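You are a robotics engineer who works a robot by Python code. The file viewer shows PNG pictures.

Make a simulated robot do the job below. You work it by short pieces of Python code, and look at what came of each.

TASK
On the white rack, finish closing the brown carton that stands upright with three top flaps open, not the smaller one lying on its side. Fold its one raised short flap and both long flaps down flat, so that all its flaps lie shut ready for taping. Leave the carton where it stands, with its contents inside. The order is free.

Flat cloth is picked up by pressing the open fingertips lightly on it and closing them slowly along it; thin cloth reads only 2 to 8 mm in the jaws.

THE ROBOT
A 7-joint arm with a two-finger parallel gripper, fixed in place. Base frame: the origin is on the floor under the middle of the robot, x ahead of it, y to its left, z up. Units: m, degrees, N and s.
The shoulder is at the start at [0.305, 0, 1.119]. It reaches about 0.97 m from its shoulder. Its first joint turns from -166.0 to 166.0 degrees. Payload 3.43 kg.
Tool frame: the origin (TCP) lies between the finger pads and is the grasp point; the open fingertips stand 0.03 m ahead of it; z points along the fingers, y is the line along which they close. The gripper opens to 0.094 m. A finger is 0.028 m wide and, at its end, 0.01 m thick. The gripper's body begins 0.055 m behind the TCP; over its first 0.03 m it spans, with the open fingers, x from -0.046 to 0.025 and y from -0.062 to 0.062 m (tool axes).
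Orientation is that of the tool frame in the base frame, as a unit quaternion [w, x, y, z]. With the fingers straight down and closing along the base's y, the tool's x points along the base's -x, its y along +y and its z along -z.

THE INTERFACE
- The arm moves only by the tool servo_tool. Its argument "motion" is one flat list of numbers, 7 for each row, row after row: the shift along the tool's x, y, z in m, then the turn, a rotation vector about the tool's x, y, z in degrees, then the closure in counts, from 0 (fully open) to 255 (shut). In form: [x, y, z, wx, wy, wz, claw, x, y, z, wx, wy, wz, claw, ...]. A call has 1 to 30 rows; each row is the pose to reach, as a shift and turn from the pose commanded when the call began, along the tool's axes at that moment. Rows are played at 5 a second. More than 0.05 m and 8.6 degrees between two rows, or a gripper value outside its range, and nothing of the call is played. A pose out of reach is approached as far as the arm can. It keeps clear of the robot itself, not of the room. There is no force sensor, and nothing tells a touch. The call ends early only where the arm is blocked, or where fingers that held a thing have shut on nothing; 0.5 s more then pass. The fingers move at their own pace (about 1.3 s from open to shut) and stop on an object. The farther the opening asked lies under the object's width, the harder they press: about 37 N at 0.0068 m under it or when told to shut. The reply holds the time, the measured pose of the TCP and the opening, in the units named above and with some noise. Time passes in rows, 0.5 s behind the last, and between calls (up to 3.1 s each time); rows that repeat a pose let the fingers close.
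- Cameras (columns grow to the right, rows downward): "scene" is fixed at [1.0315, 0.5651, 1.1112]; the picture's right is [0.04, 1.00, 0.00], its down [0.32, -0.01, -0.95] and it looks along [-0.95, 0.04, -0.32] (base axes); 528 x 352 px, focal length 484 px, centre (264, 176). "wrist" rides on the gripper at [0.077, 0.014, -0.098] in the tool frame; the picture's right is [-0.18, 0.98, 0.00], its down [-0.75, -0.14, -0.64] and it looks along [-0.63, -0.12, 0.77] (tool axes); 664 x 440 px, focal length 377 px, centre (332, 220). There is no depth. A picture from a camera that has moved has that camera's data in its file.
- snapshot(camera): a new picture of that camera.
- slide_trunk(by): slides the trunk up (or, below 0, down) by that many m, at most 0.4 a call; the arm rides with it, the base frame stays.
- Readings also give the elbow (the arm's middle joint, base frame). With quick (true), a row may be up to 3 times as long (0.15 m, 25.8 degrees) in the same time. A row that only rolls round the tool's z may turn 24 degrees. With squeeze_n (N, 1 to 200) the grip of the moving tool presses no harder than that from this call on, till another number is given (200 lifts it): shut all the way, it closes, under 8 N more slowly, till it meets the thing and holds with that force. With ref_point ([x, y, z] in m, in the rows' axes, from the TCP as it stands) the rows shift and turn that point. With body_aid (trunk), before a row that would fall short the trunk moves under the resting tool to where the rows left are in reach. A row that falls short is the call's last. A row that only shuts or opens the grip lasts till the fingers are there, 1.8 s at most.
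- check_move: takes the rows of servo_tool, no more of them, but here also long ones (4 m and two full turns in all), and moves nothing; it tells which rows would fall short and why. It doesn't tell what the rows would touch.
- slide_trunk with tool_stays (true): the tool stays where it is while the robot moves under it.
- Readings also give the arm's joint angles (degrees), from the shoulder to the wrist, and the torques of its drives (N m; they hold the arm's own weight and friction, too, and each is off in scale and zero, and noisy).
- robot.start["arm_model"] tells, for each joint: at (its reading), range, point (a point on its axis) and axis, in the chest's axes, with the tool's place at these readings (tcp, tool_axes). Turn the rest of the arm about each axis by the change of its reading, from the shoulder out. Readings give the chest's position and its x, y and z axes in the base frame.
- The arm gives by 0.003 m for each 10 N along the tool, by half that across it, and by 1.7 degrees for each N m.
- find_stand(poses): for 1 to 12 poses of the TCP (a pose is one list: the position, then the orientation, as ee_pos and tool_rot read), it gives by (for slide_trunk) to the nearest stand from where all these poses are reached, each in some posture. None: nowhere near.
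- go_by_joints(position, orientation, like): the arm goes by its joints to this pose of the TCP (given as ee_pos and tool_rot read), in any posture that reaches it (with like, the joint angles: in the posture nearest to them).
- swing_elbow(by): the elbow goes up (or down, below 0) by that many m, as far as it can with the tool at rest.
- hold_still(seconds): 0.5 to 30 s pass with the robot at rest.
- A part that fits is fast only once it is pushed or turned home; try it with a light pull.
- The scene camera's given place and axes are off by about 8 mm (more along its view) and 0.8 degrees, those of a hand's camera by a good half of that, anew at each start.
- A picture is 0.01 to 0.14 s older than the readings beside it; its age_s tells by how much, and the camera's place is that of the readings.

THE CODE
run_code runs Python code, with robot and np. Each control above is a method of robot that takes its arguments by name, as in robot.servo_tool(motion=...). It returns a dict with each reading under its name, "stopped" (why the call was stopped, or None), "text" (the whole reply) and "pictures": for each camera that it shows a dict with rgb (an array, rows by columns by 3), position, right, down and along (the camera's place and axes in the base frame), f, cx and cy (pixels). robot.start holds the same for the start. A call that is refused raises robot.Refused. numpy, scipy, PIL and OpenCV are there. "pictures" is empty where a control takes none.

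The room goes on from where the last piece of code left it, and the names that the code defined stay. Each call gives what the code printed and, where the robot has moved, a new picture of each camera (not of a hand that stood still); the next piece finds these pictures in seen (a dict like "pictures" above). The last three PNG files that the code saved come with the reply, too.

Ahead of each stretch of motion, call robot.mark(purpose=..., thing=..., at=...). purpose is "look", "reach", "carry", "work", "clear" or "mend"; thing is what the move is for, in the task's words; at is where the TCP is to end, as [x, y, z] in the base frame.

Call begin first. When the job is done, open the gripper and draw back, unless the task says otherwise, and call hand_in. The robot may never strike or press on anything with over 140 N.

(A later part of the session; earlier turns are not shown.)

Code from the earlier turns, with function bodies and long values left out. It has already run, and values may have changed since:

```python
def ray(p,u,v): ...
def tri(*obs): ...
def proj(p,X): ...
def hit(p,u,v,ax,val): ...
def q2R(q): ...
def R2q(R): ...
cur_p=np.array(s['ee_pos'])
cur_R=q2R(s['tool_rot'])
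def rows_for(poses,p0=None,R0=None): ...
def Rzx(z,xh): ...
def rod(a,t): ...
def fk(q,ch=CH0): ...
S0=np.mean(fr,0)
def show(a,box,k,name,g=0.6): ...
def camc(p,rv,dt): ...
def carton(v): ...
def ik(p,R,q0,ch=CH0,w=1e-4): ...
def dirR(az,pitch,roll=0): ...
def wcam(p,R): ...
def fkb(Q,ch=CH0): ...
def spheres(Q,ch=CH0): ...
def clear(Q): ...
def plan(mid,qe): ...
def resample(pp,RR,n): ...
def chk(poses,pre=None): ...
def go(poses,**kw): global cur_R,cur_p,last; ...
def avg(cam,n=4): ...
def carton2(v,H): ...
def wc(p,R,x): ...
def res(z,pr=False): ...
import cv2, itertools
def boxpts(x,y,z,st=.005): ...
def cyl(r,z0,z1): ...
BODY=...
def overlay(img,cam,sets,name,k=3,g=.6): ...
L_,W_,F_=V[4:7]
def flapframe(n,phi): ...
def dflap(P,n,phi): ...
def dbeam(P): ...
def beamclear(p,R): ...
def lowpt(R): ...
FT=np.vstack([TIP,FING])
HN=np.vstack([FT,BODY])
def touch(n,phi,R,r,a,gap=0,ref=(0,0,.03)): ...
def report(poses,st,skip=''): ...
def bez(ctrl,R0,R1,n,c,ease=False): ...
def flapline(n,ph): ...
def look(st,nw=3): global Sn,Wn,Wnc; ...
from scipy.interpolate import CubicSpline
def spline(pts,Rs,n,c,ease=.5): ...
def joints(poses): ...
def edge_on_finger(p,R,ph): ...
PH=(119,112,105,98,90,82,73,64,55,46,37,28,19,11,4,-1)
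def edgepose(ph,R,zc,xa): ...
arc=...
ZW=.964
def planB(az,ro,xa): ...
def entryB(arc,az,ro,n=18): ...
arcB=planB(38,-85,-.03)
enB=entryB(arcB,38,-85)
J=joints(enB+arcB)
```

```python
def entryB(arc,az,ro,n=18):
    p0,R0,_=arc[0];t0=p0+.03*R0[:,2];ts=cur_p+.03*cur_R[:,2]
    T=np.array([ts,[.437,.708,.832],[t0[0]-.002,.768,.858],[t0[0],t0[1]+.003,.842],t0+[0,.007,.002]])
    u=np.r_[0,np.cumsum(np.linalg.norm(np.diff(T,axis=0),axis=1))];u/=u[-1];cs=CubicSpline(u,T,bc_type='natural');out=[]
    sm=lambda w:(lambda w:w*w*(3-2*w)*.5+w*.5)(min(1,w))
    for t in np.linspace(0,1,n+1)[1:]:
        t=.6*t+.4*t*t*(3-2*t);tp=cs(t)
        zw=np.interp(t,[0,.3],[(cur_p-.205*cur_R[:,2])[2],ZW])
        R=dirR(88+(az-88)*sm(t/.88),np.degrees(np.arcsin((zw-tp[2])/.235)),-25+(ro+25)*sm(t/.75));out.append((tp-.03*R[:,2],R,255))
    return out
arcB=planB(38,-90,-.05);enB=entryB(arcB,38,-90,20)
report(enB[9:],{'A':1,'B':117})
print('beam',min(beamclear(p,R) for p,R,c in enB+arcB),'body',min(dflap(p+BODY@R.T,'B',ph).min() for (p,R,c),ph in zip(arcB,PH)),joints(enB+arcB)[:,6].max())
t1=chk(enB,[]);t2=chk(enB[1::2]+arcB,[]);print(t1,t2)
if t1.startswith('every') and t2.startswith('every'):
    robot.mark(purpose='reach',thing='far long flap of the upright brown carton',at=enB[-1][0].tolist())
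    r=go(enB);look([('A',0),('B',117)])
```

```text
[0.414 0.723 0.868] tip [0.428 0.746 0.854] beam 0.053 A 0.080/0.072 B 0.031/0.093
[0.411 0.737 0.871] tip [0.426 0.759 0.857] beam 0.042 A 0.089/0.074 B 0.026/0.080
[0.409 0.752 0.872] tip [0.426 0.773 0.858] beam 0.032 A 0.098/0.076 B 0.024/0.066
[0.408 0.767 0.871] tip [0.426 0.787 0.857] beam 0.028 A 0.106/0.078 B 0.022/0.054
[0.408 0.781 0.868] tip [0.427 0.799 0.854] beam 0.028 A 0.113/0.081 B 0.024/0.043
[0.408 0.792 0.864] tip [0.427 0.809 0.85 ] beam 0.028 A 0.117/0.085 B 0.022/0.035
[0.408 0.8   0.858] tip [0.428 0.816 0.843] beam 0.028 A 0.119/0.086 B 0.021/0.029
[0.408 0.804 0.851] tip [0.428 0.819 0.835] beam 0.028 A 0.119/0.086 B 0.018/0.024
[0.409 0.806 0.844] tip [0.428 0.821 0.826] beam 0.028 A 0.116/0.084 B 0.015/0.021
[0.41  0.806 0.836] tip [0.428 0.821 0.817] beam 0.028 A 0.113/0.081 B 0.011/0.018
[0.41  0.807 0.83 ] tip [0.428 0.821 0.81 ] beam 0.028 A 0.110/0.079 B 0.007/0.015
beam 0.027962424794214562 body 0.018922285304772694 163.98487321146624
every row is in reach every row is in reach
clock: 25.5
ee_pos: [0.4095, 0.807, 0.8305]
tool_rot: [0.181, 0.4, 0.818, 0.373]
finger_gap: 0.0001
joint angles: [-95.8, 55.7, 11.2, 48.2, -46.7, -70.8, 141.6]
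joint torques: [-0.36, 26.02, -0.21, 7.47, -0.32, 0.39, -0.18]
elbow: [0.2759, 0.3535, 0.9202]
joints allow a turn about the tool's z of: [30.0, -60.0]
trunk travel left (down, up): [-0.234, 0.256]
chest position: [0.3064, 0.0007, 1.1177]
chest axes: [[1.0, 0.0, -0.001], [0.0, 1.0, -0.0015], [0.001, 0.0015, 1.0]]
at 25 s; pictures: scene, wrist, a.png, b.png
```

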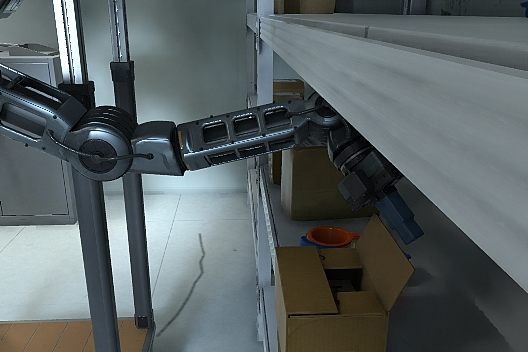

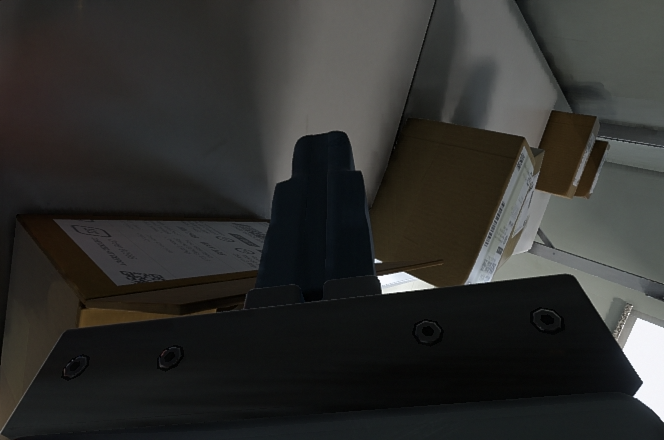

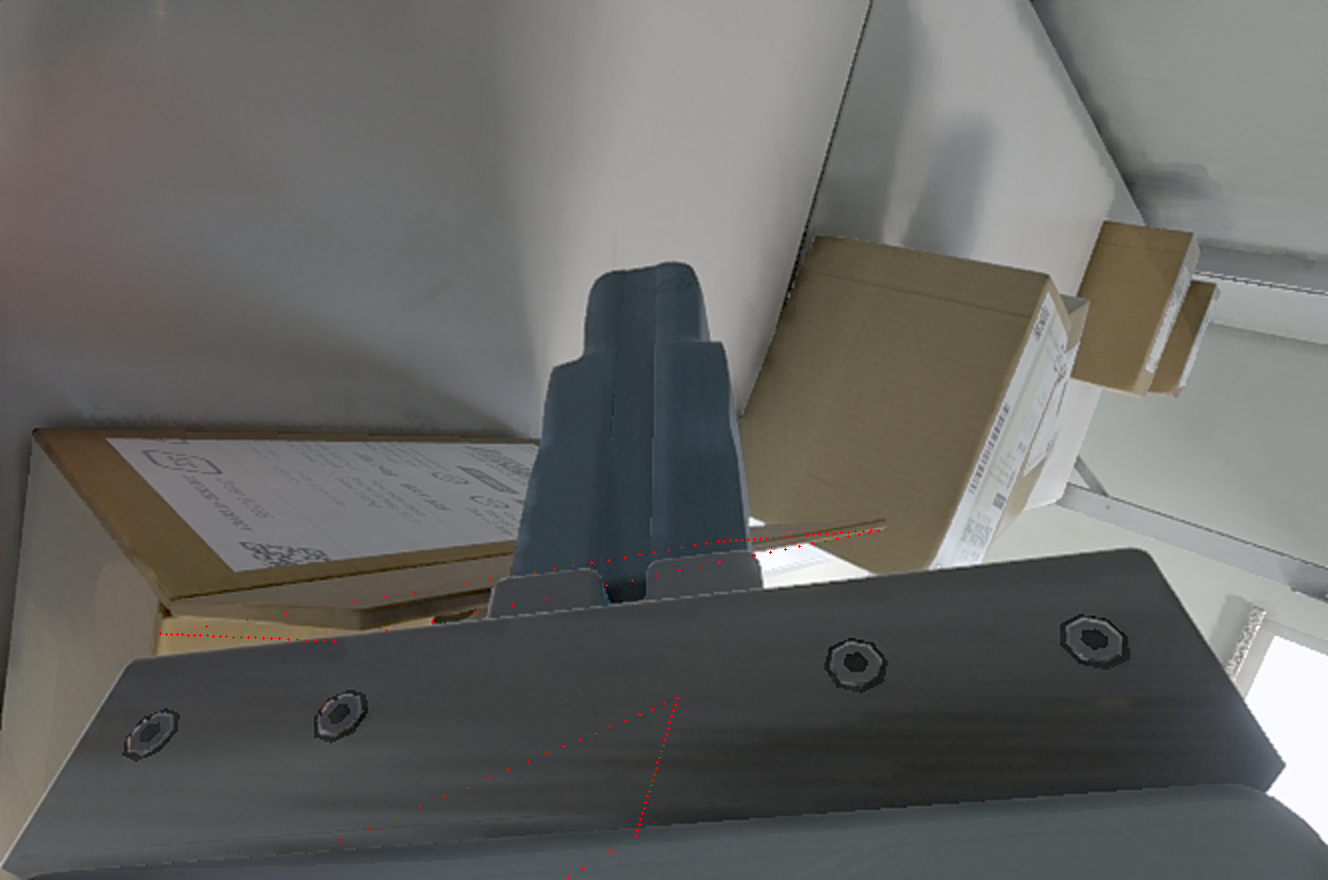

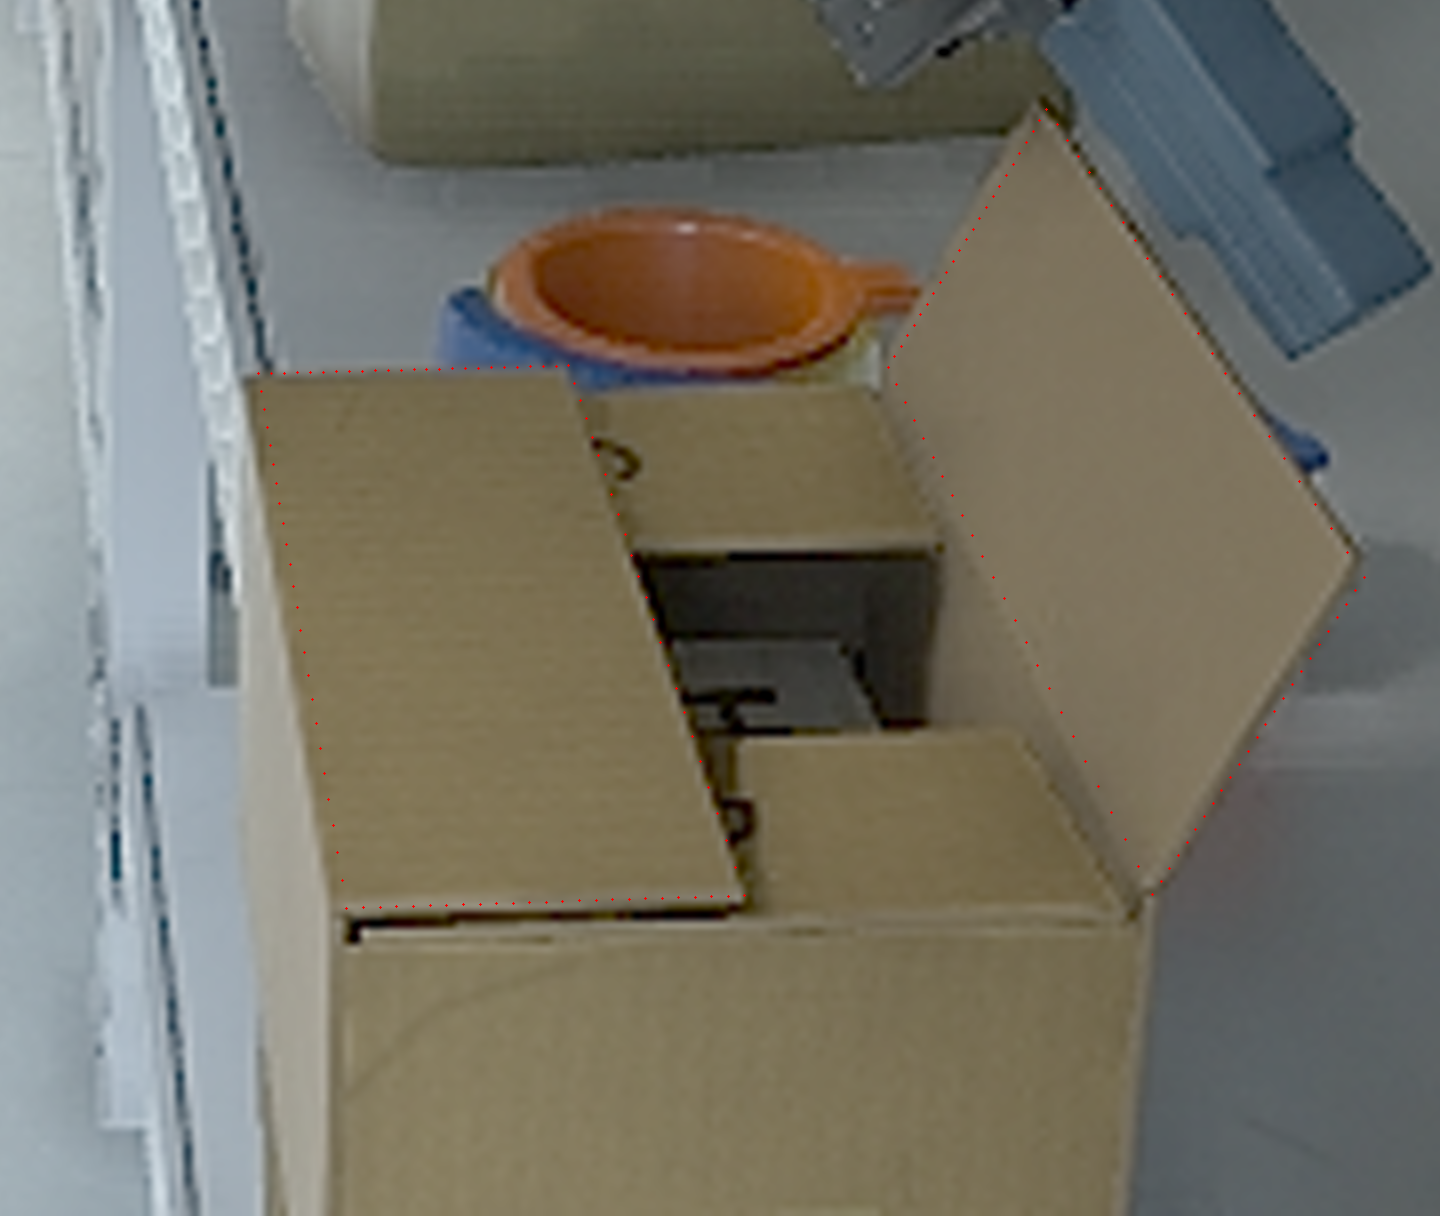

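```python
def shift(img):
    a=cv2.cvtColor(S0.astype(np.float32),cv2.COLOR_RGB2GRAY)[322:348,272:300];b=cv2.cvtColor(np.array(img,np.float32),cv2.COLOR_RGB2GRAY)[322:348,252:320]
    m=cv2.matchTemplate(b,a,cv2.TM_CCOEFF_NORMED);return int(m.argmax())-20,float(m.max())
print(shift(Sn['rgb']))
robot.mark(purpose='work',thing='far long flap of the upright brown carton',at=arcB[-1][0].tolist())
r=go(arcB[:6])
im=r['pictures']['scene']['rgb'] if 'scene' in r['pictures'] else robot.snapshot(camera='scene')['pictures']['scene']['rgb']
sh=shift(im);print(sh);show(im,(245,170,445,352),5,'c.png')
if abs(sh[0])<=2 and not r['stopped']:
    r=go(arcB[6:])
look([('A',0),('B',0)])
```

```text
(0, 0.9984859228134155)
clock: 26.9
ee_pos: [0.405, 0.7555, 0.8447]
tool_rot: [0.189, 0.367, 0.811, 0.415]
finger_gap: 0.0001
joint angles: [-99.2, 43.7, 12.0, 71.7, -46.2, -74.0, 132.3]
joint torques: [0.09, 25.49, -1.43, 7.65, -0.44, 0.61, -0.29]
elbow: [0.2647, 0.3017, 0.8516]
joints allow a turn about the tool's z of: [40.0, -230.0]
trunk travel left (down, up): [-0.234, 0.256]
chest position: [0.3062, 0.0024, 1.1173]
chest axes: [[1.0, 0.0, -0.001], [0.0, 1.0, -0.0013], [0.001, 0.0013, 1.0]]
(0, 0.9975347518920898)
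clock: 29.3
ee_pos: [0.4065, 0.6844, 0.7994]
tool_rot: [0.118, 0.295, 0.88, 0.352]
finger_gap: 0.0001
joint angles: [-98.7, 32.6, 14.9, 89.7, -28.7, -81.4, 114.3]
joint torques: [-0.41, 20.64, -1.59, 8.52, -0.11, 0.79, -0.13]
elbow: [0.2771, 0.2466, 0.802]
joints allow a turn about the tool's z of: [70.0, -330.0]
trunk travel left (down, up): [-0.234, 0.256]
chest position: [0.3062, 0.0023, 1.1173]
chest axes: [[1.0, 0.0, -0.001], [0.0, 1.0, -0.0012], [0.001, 0.0012, 1.0]]
at 29 s; pictures: scene, wrist, c.png, a.png, b.png
```

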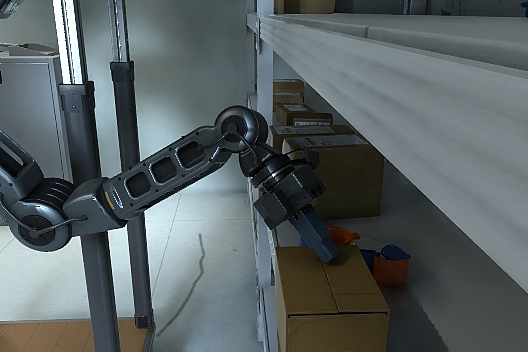

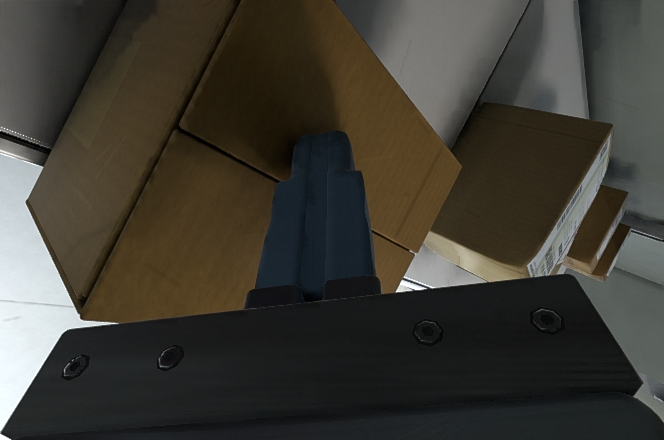

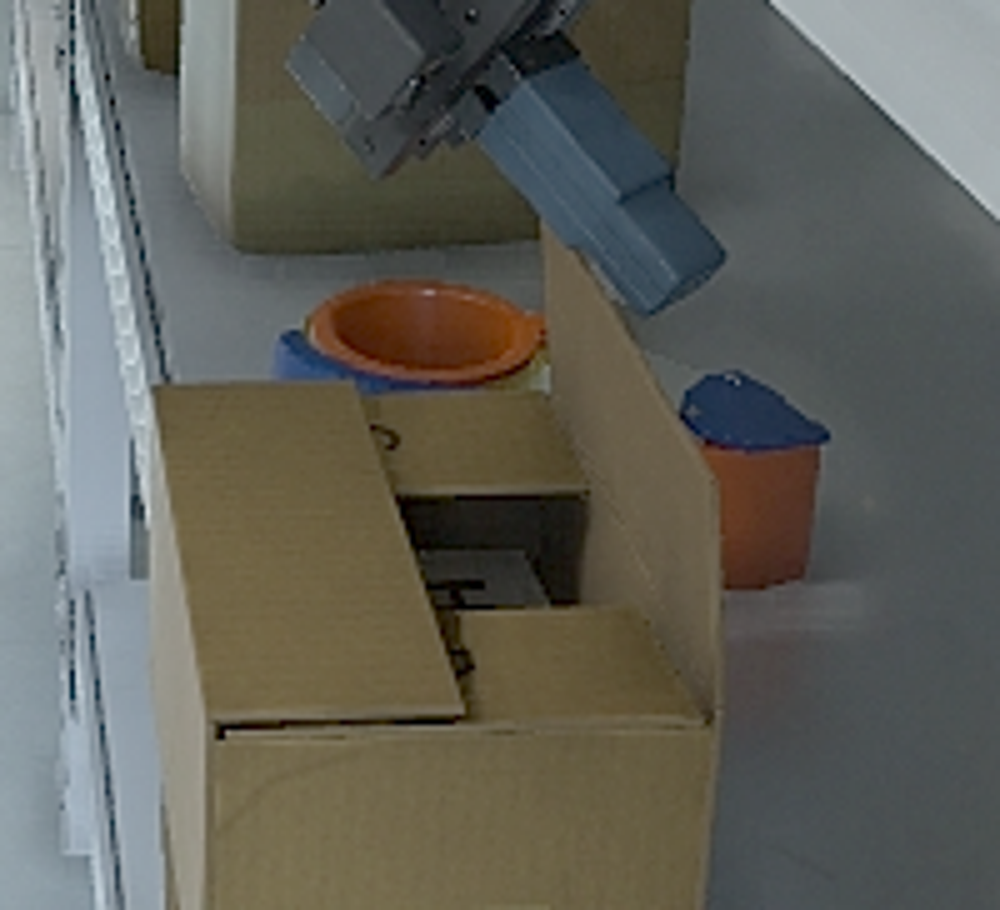

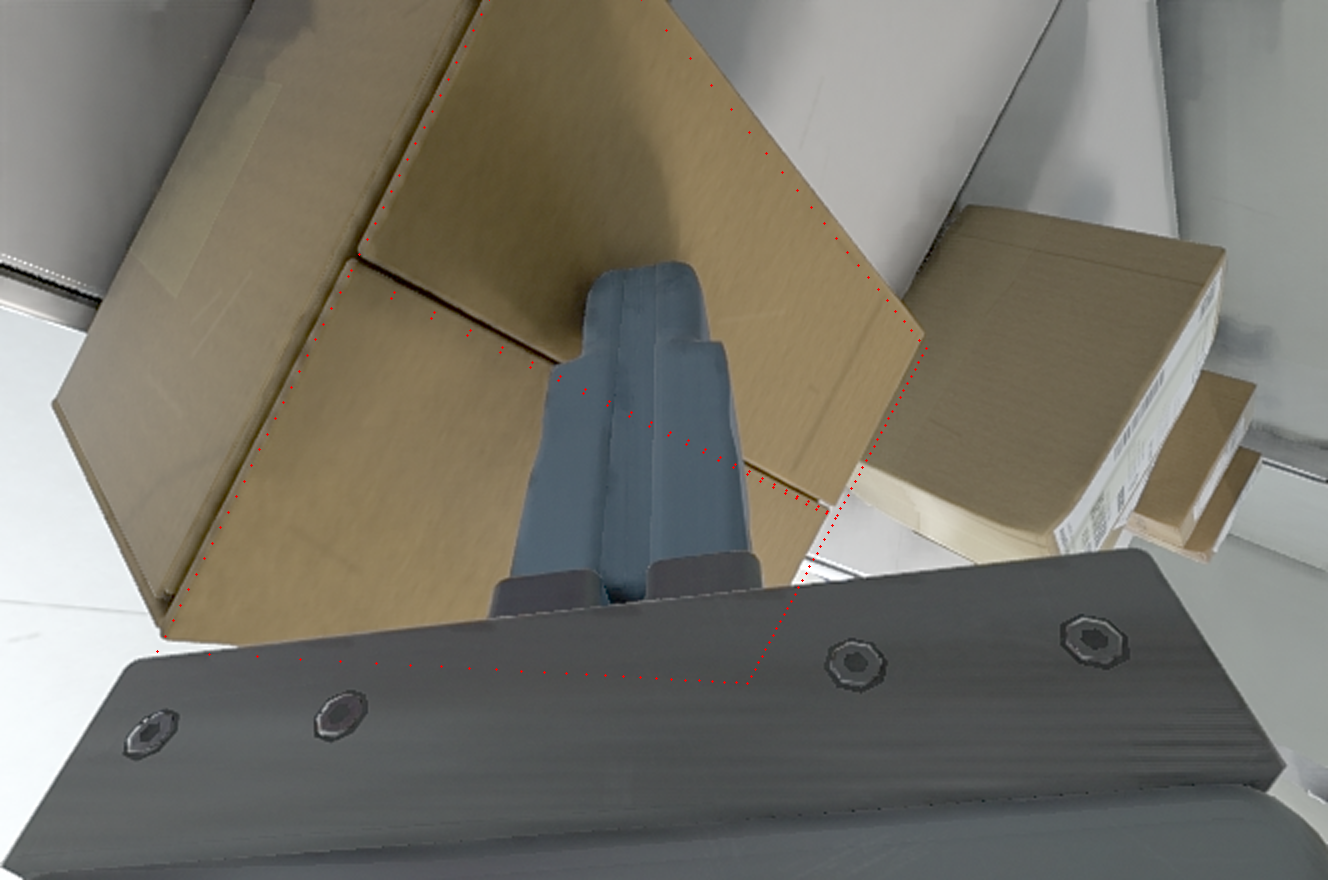

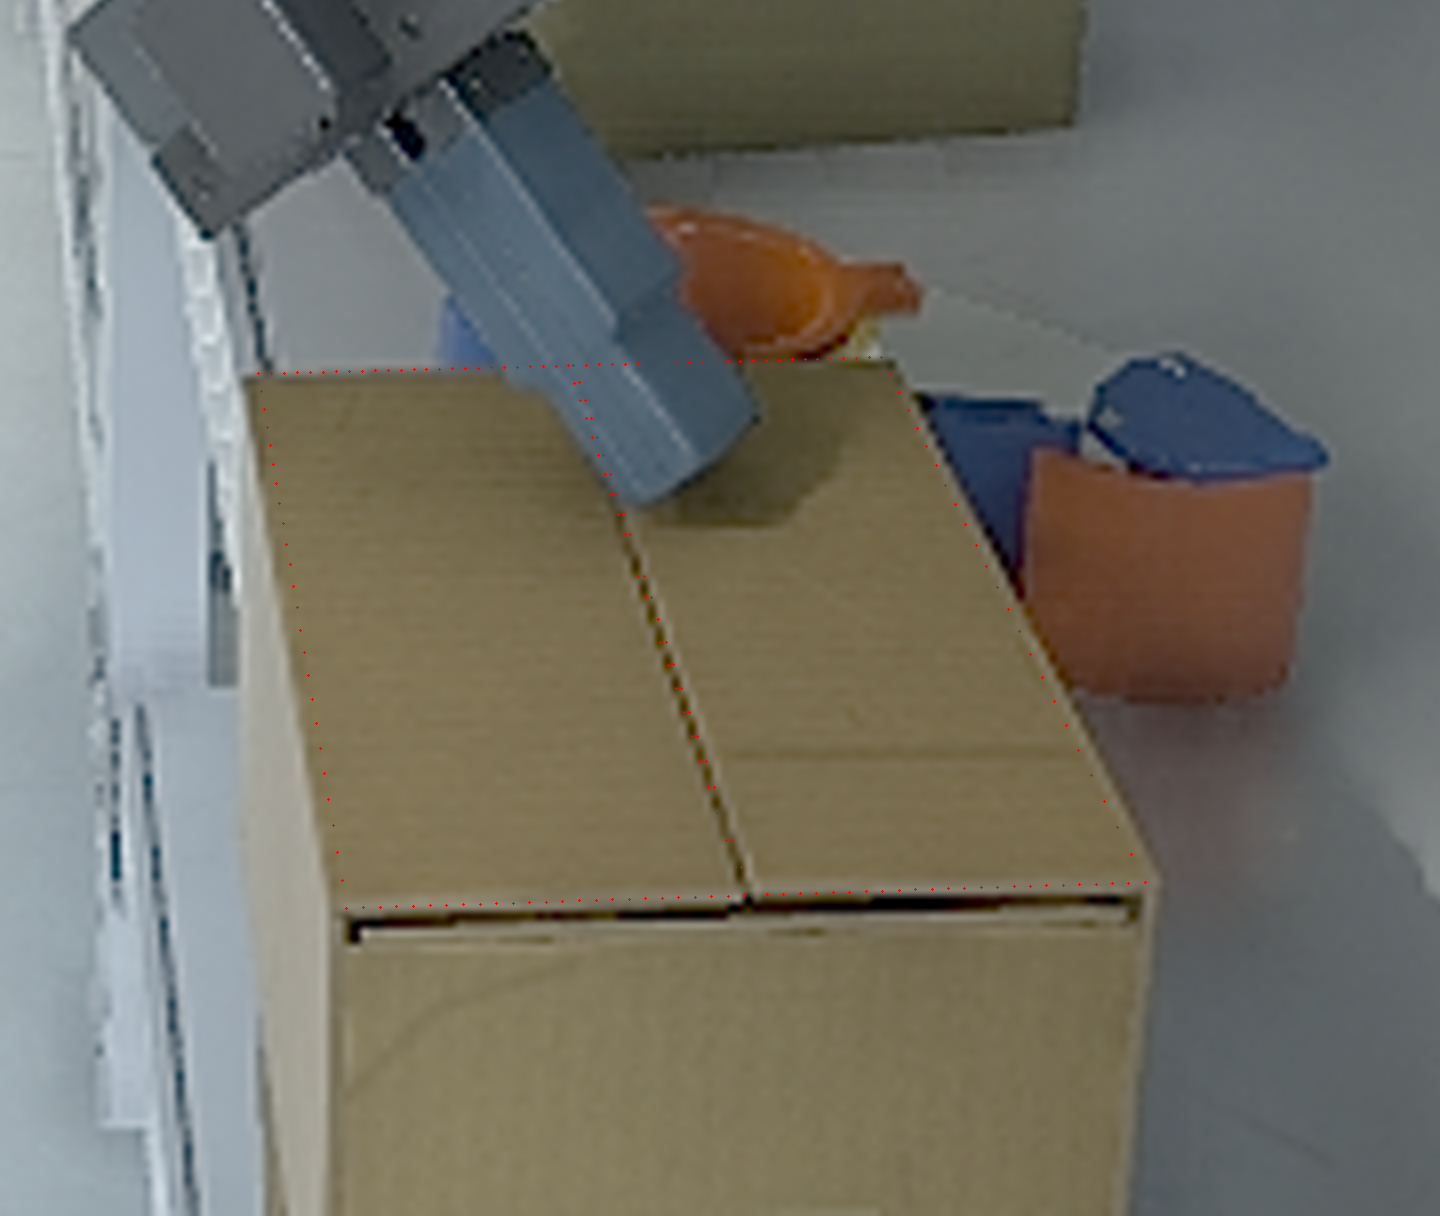

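```python
out=bez([cur_p,cur_p+[0,-.03,.05],[.41,.60,.865],[.42,.49,.865]],cur_R,dirR(60,38,-85),12,255,True)
out=[(p,R,0 if i>=4 else 255) for i,(p,R,c) in enumerate(out)]
report(out,{'A':0,'B':0})
t=chk(out,[]);print(t)
if t.startswith('every') and min(beamclear(p,R) for p,R,c in out)>.03:
    robot.mark(purpose='clear',thing='upright brown carton',at=out[-1][0].tolist())
    r=go(out);look([('A',0),('B',0)]);print(shift(Sn['rgb']))
```

```text
[0.407 0.682 0.808] tip [0.419 0.698 0.786] beam 0.062 A 0.007/0.040 B 0.007/0.066
[0.407 0.674 0.817] tip [0.42  0.692 0.796] beam 0.062 A 0.016/0.049 B 0.016/0.076
[0.407 0.665 0.826] tip [0.42  0.682 0.805] beam 0.066 A 0.026/0.059 B 0.026/0.090
[0.408 0.652 0.836] tip [0.42  0.67  0.815] beam 0.074 A 0.035/0.071 B 0.038/0.105
[0.409 0.637 0.844] tip [0.421 0.655 0.824] beam 0.085 A 0.044/0.083 B 0.052/0.121
[0.41  0.618 0.851] tip [0.422 0.637 0.831] beam 0.081 A 0.051/0.097 B 0.069/0.139
[0.411 0.597 0.857] tip [0.423 0.616 0.837] beam 0.086 A 0.058/0.113 B 0.088/0.159
[0.413 0.574 0.861] tip [0.425 0.594 0.841] beam 0.099 A 0.068/0.131 B 0.108/0.180
[0.415 0.551 0.863] tip [0.427 0.57  0.844] beam 0.115 A 0.082/0.150 B 0.129/0.201
[0.417 0.527 0.864] tip [0.429 0.547 0.845] beam 0.132 A 0.099/0.170 B 0.149/0.221
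[0.419 0.507 0.865] tip [0.43  0.527 0.846] beam 0.149 A 0.115/0.187 B 0.167/0.239
[0.42  0.49  0.865] tip [0.432 0.51  0.847] beam 0.163 A 0.129/0.202 B 0.182/0.254
every row is in reach
clock: 32.1
ee_pos: [0.4206, 0.4876, 0.8658]
tool_rot: [0.094, 0.272, 0.858, 0.426]
finger_gap: 0.0941
joint angles: [-98.2, 10.3, 14.8, 134.1, -20.2, -93.7, 106.7]
joint torques: [0.28, 11.92, 0.25, 5.15, 0.06, 0.83, -0.08]
elbow: [0.2984, 0.1115, 0.7272]
joints allow a turn about the tool's z of: [70.0, -280.0]
trunk travel left (down, up): [-0.234, 0.256]
chest position: [0.3049, 0.0008, 1.1176]
chest axes: [[1.0, 0.0001, -0.0011], [-0.0001, 1.0, -0.0007], [0.0011, 0.0007, 1.0]]
(0, 0.9970690608024597)
at 32 s; pictures: scene, wrist, a.png, b.png
```

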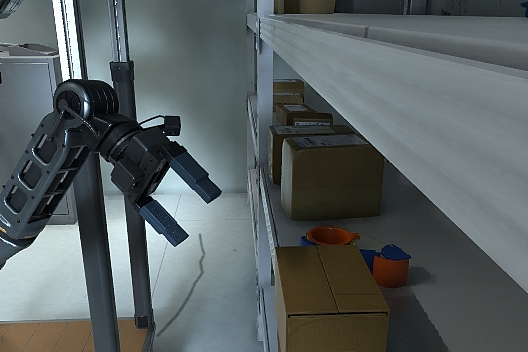

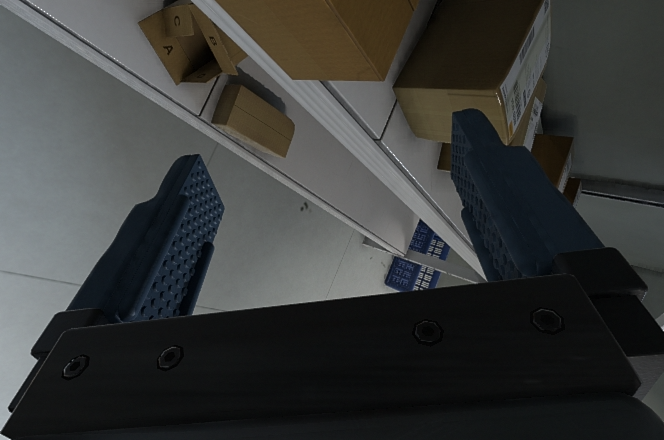

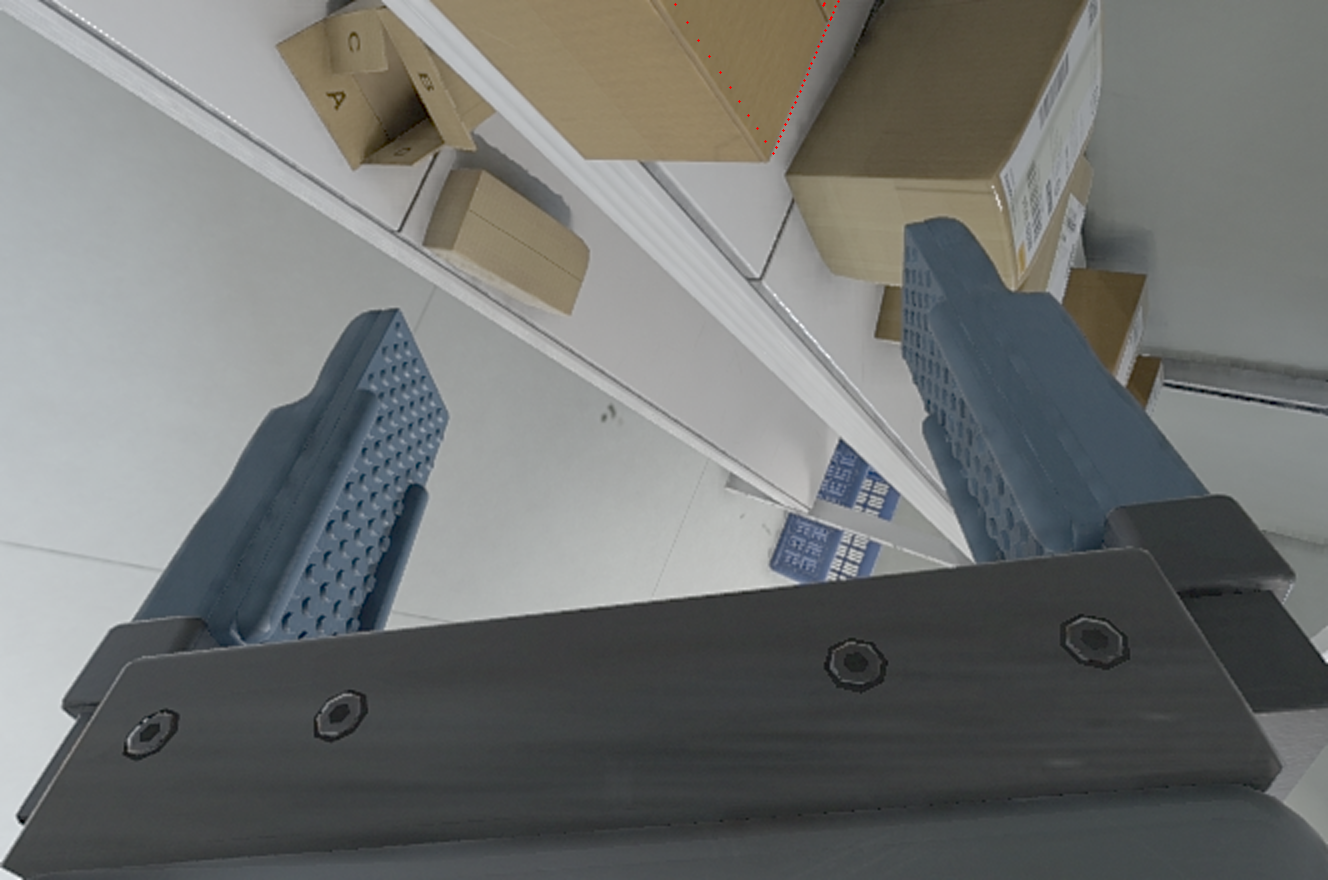

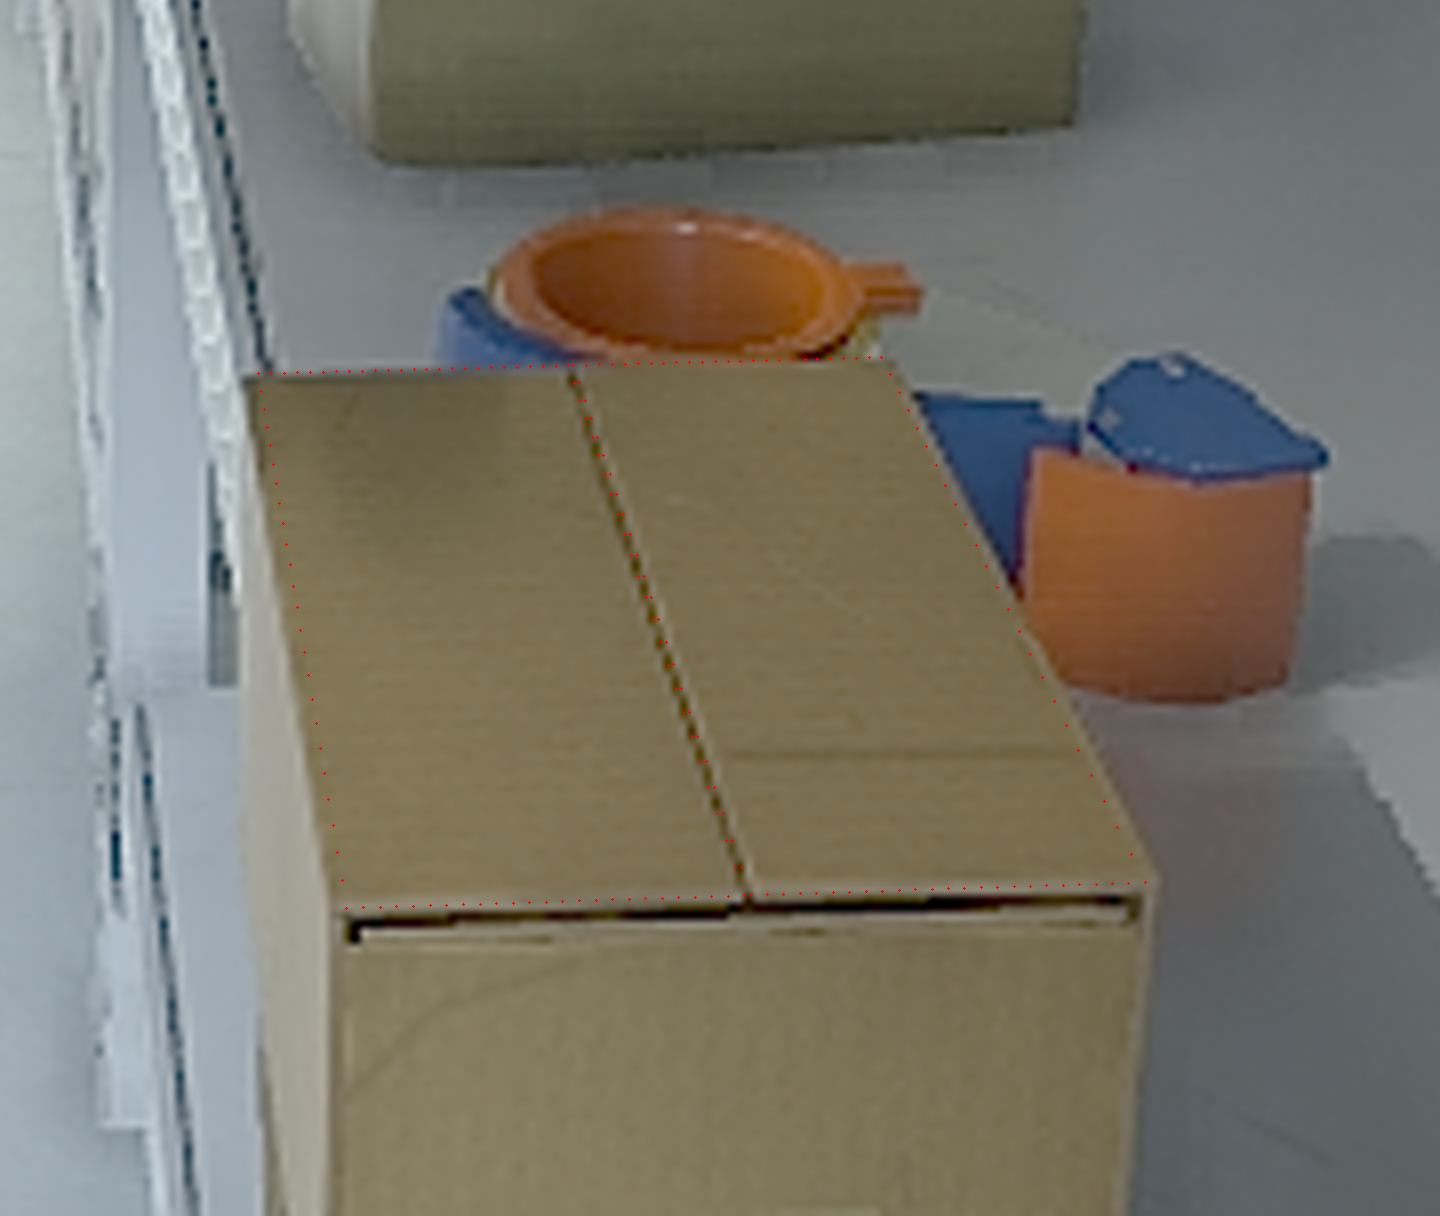

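Request:
hand_in()

```text
Handed in.
```

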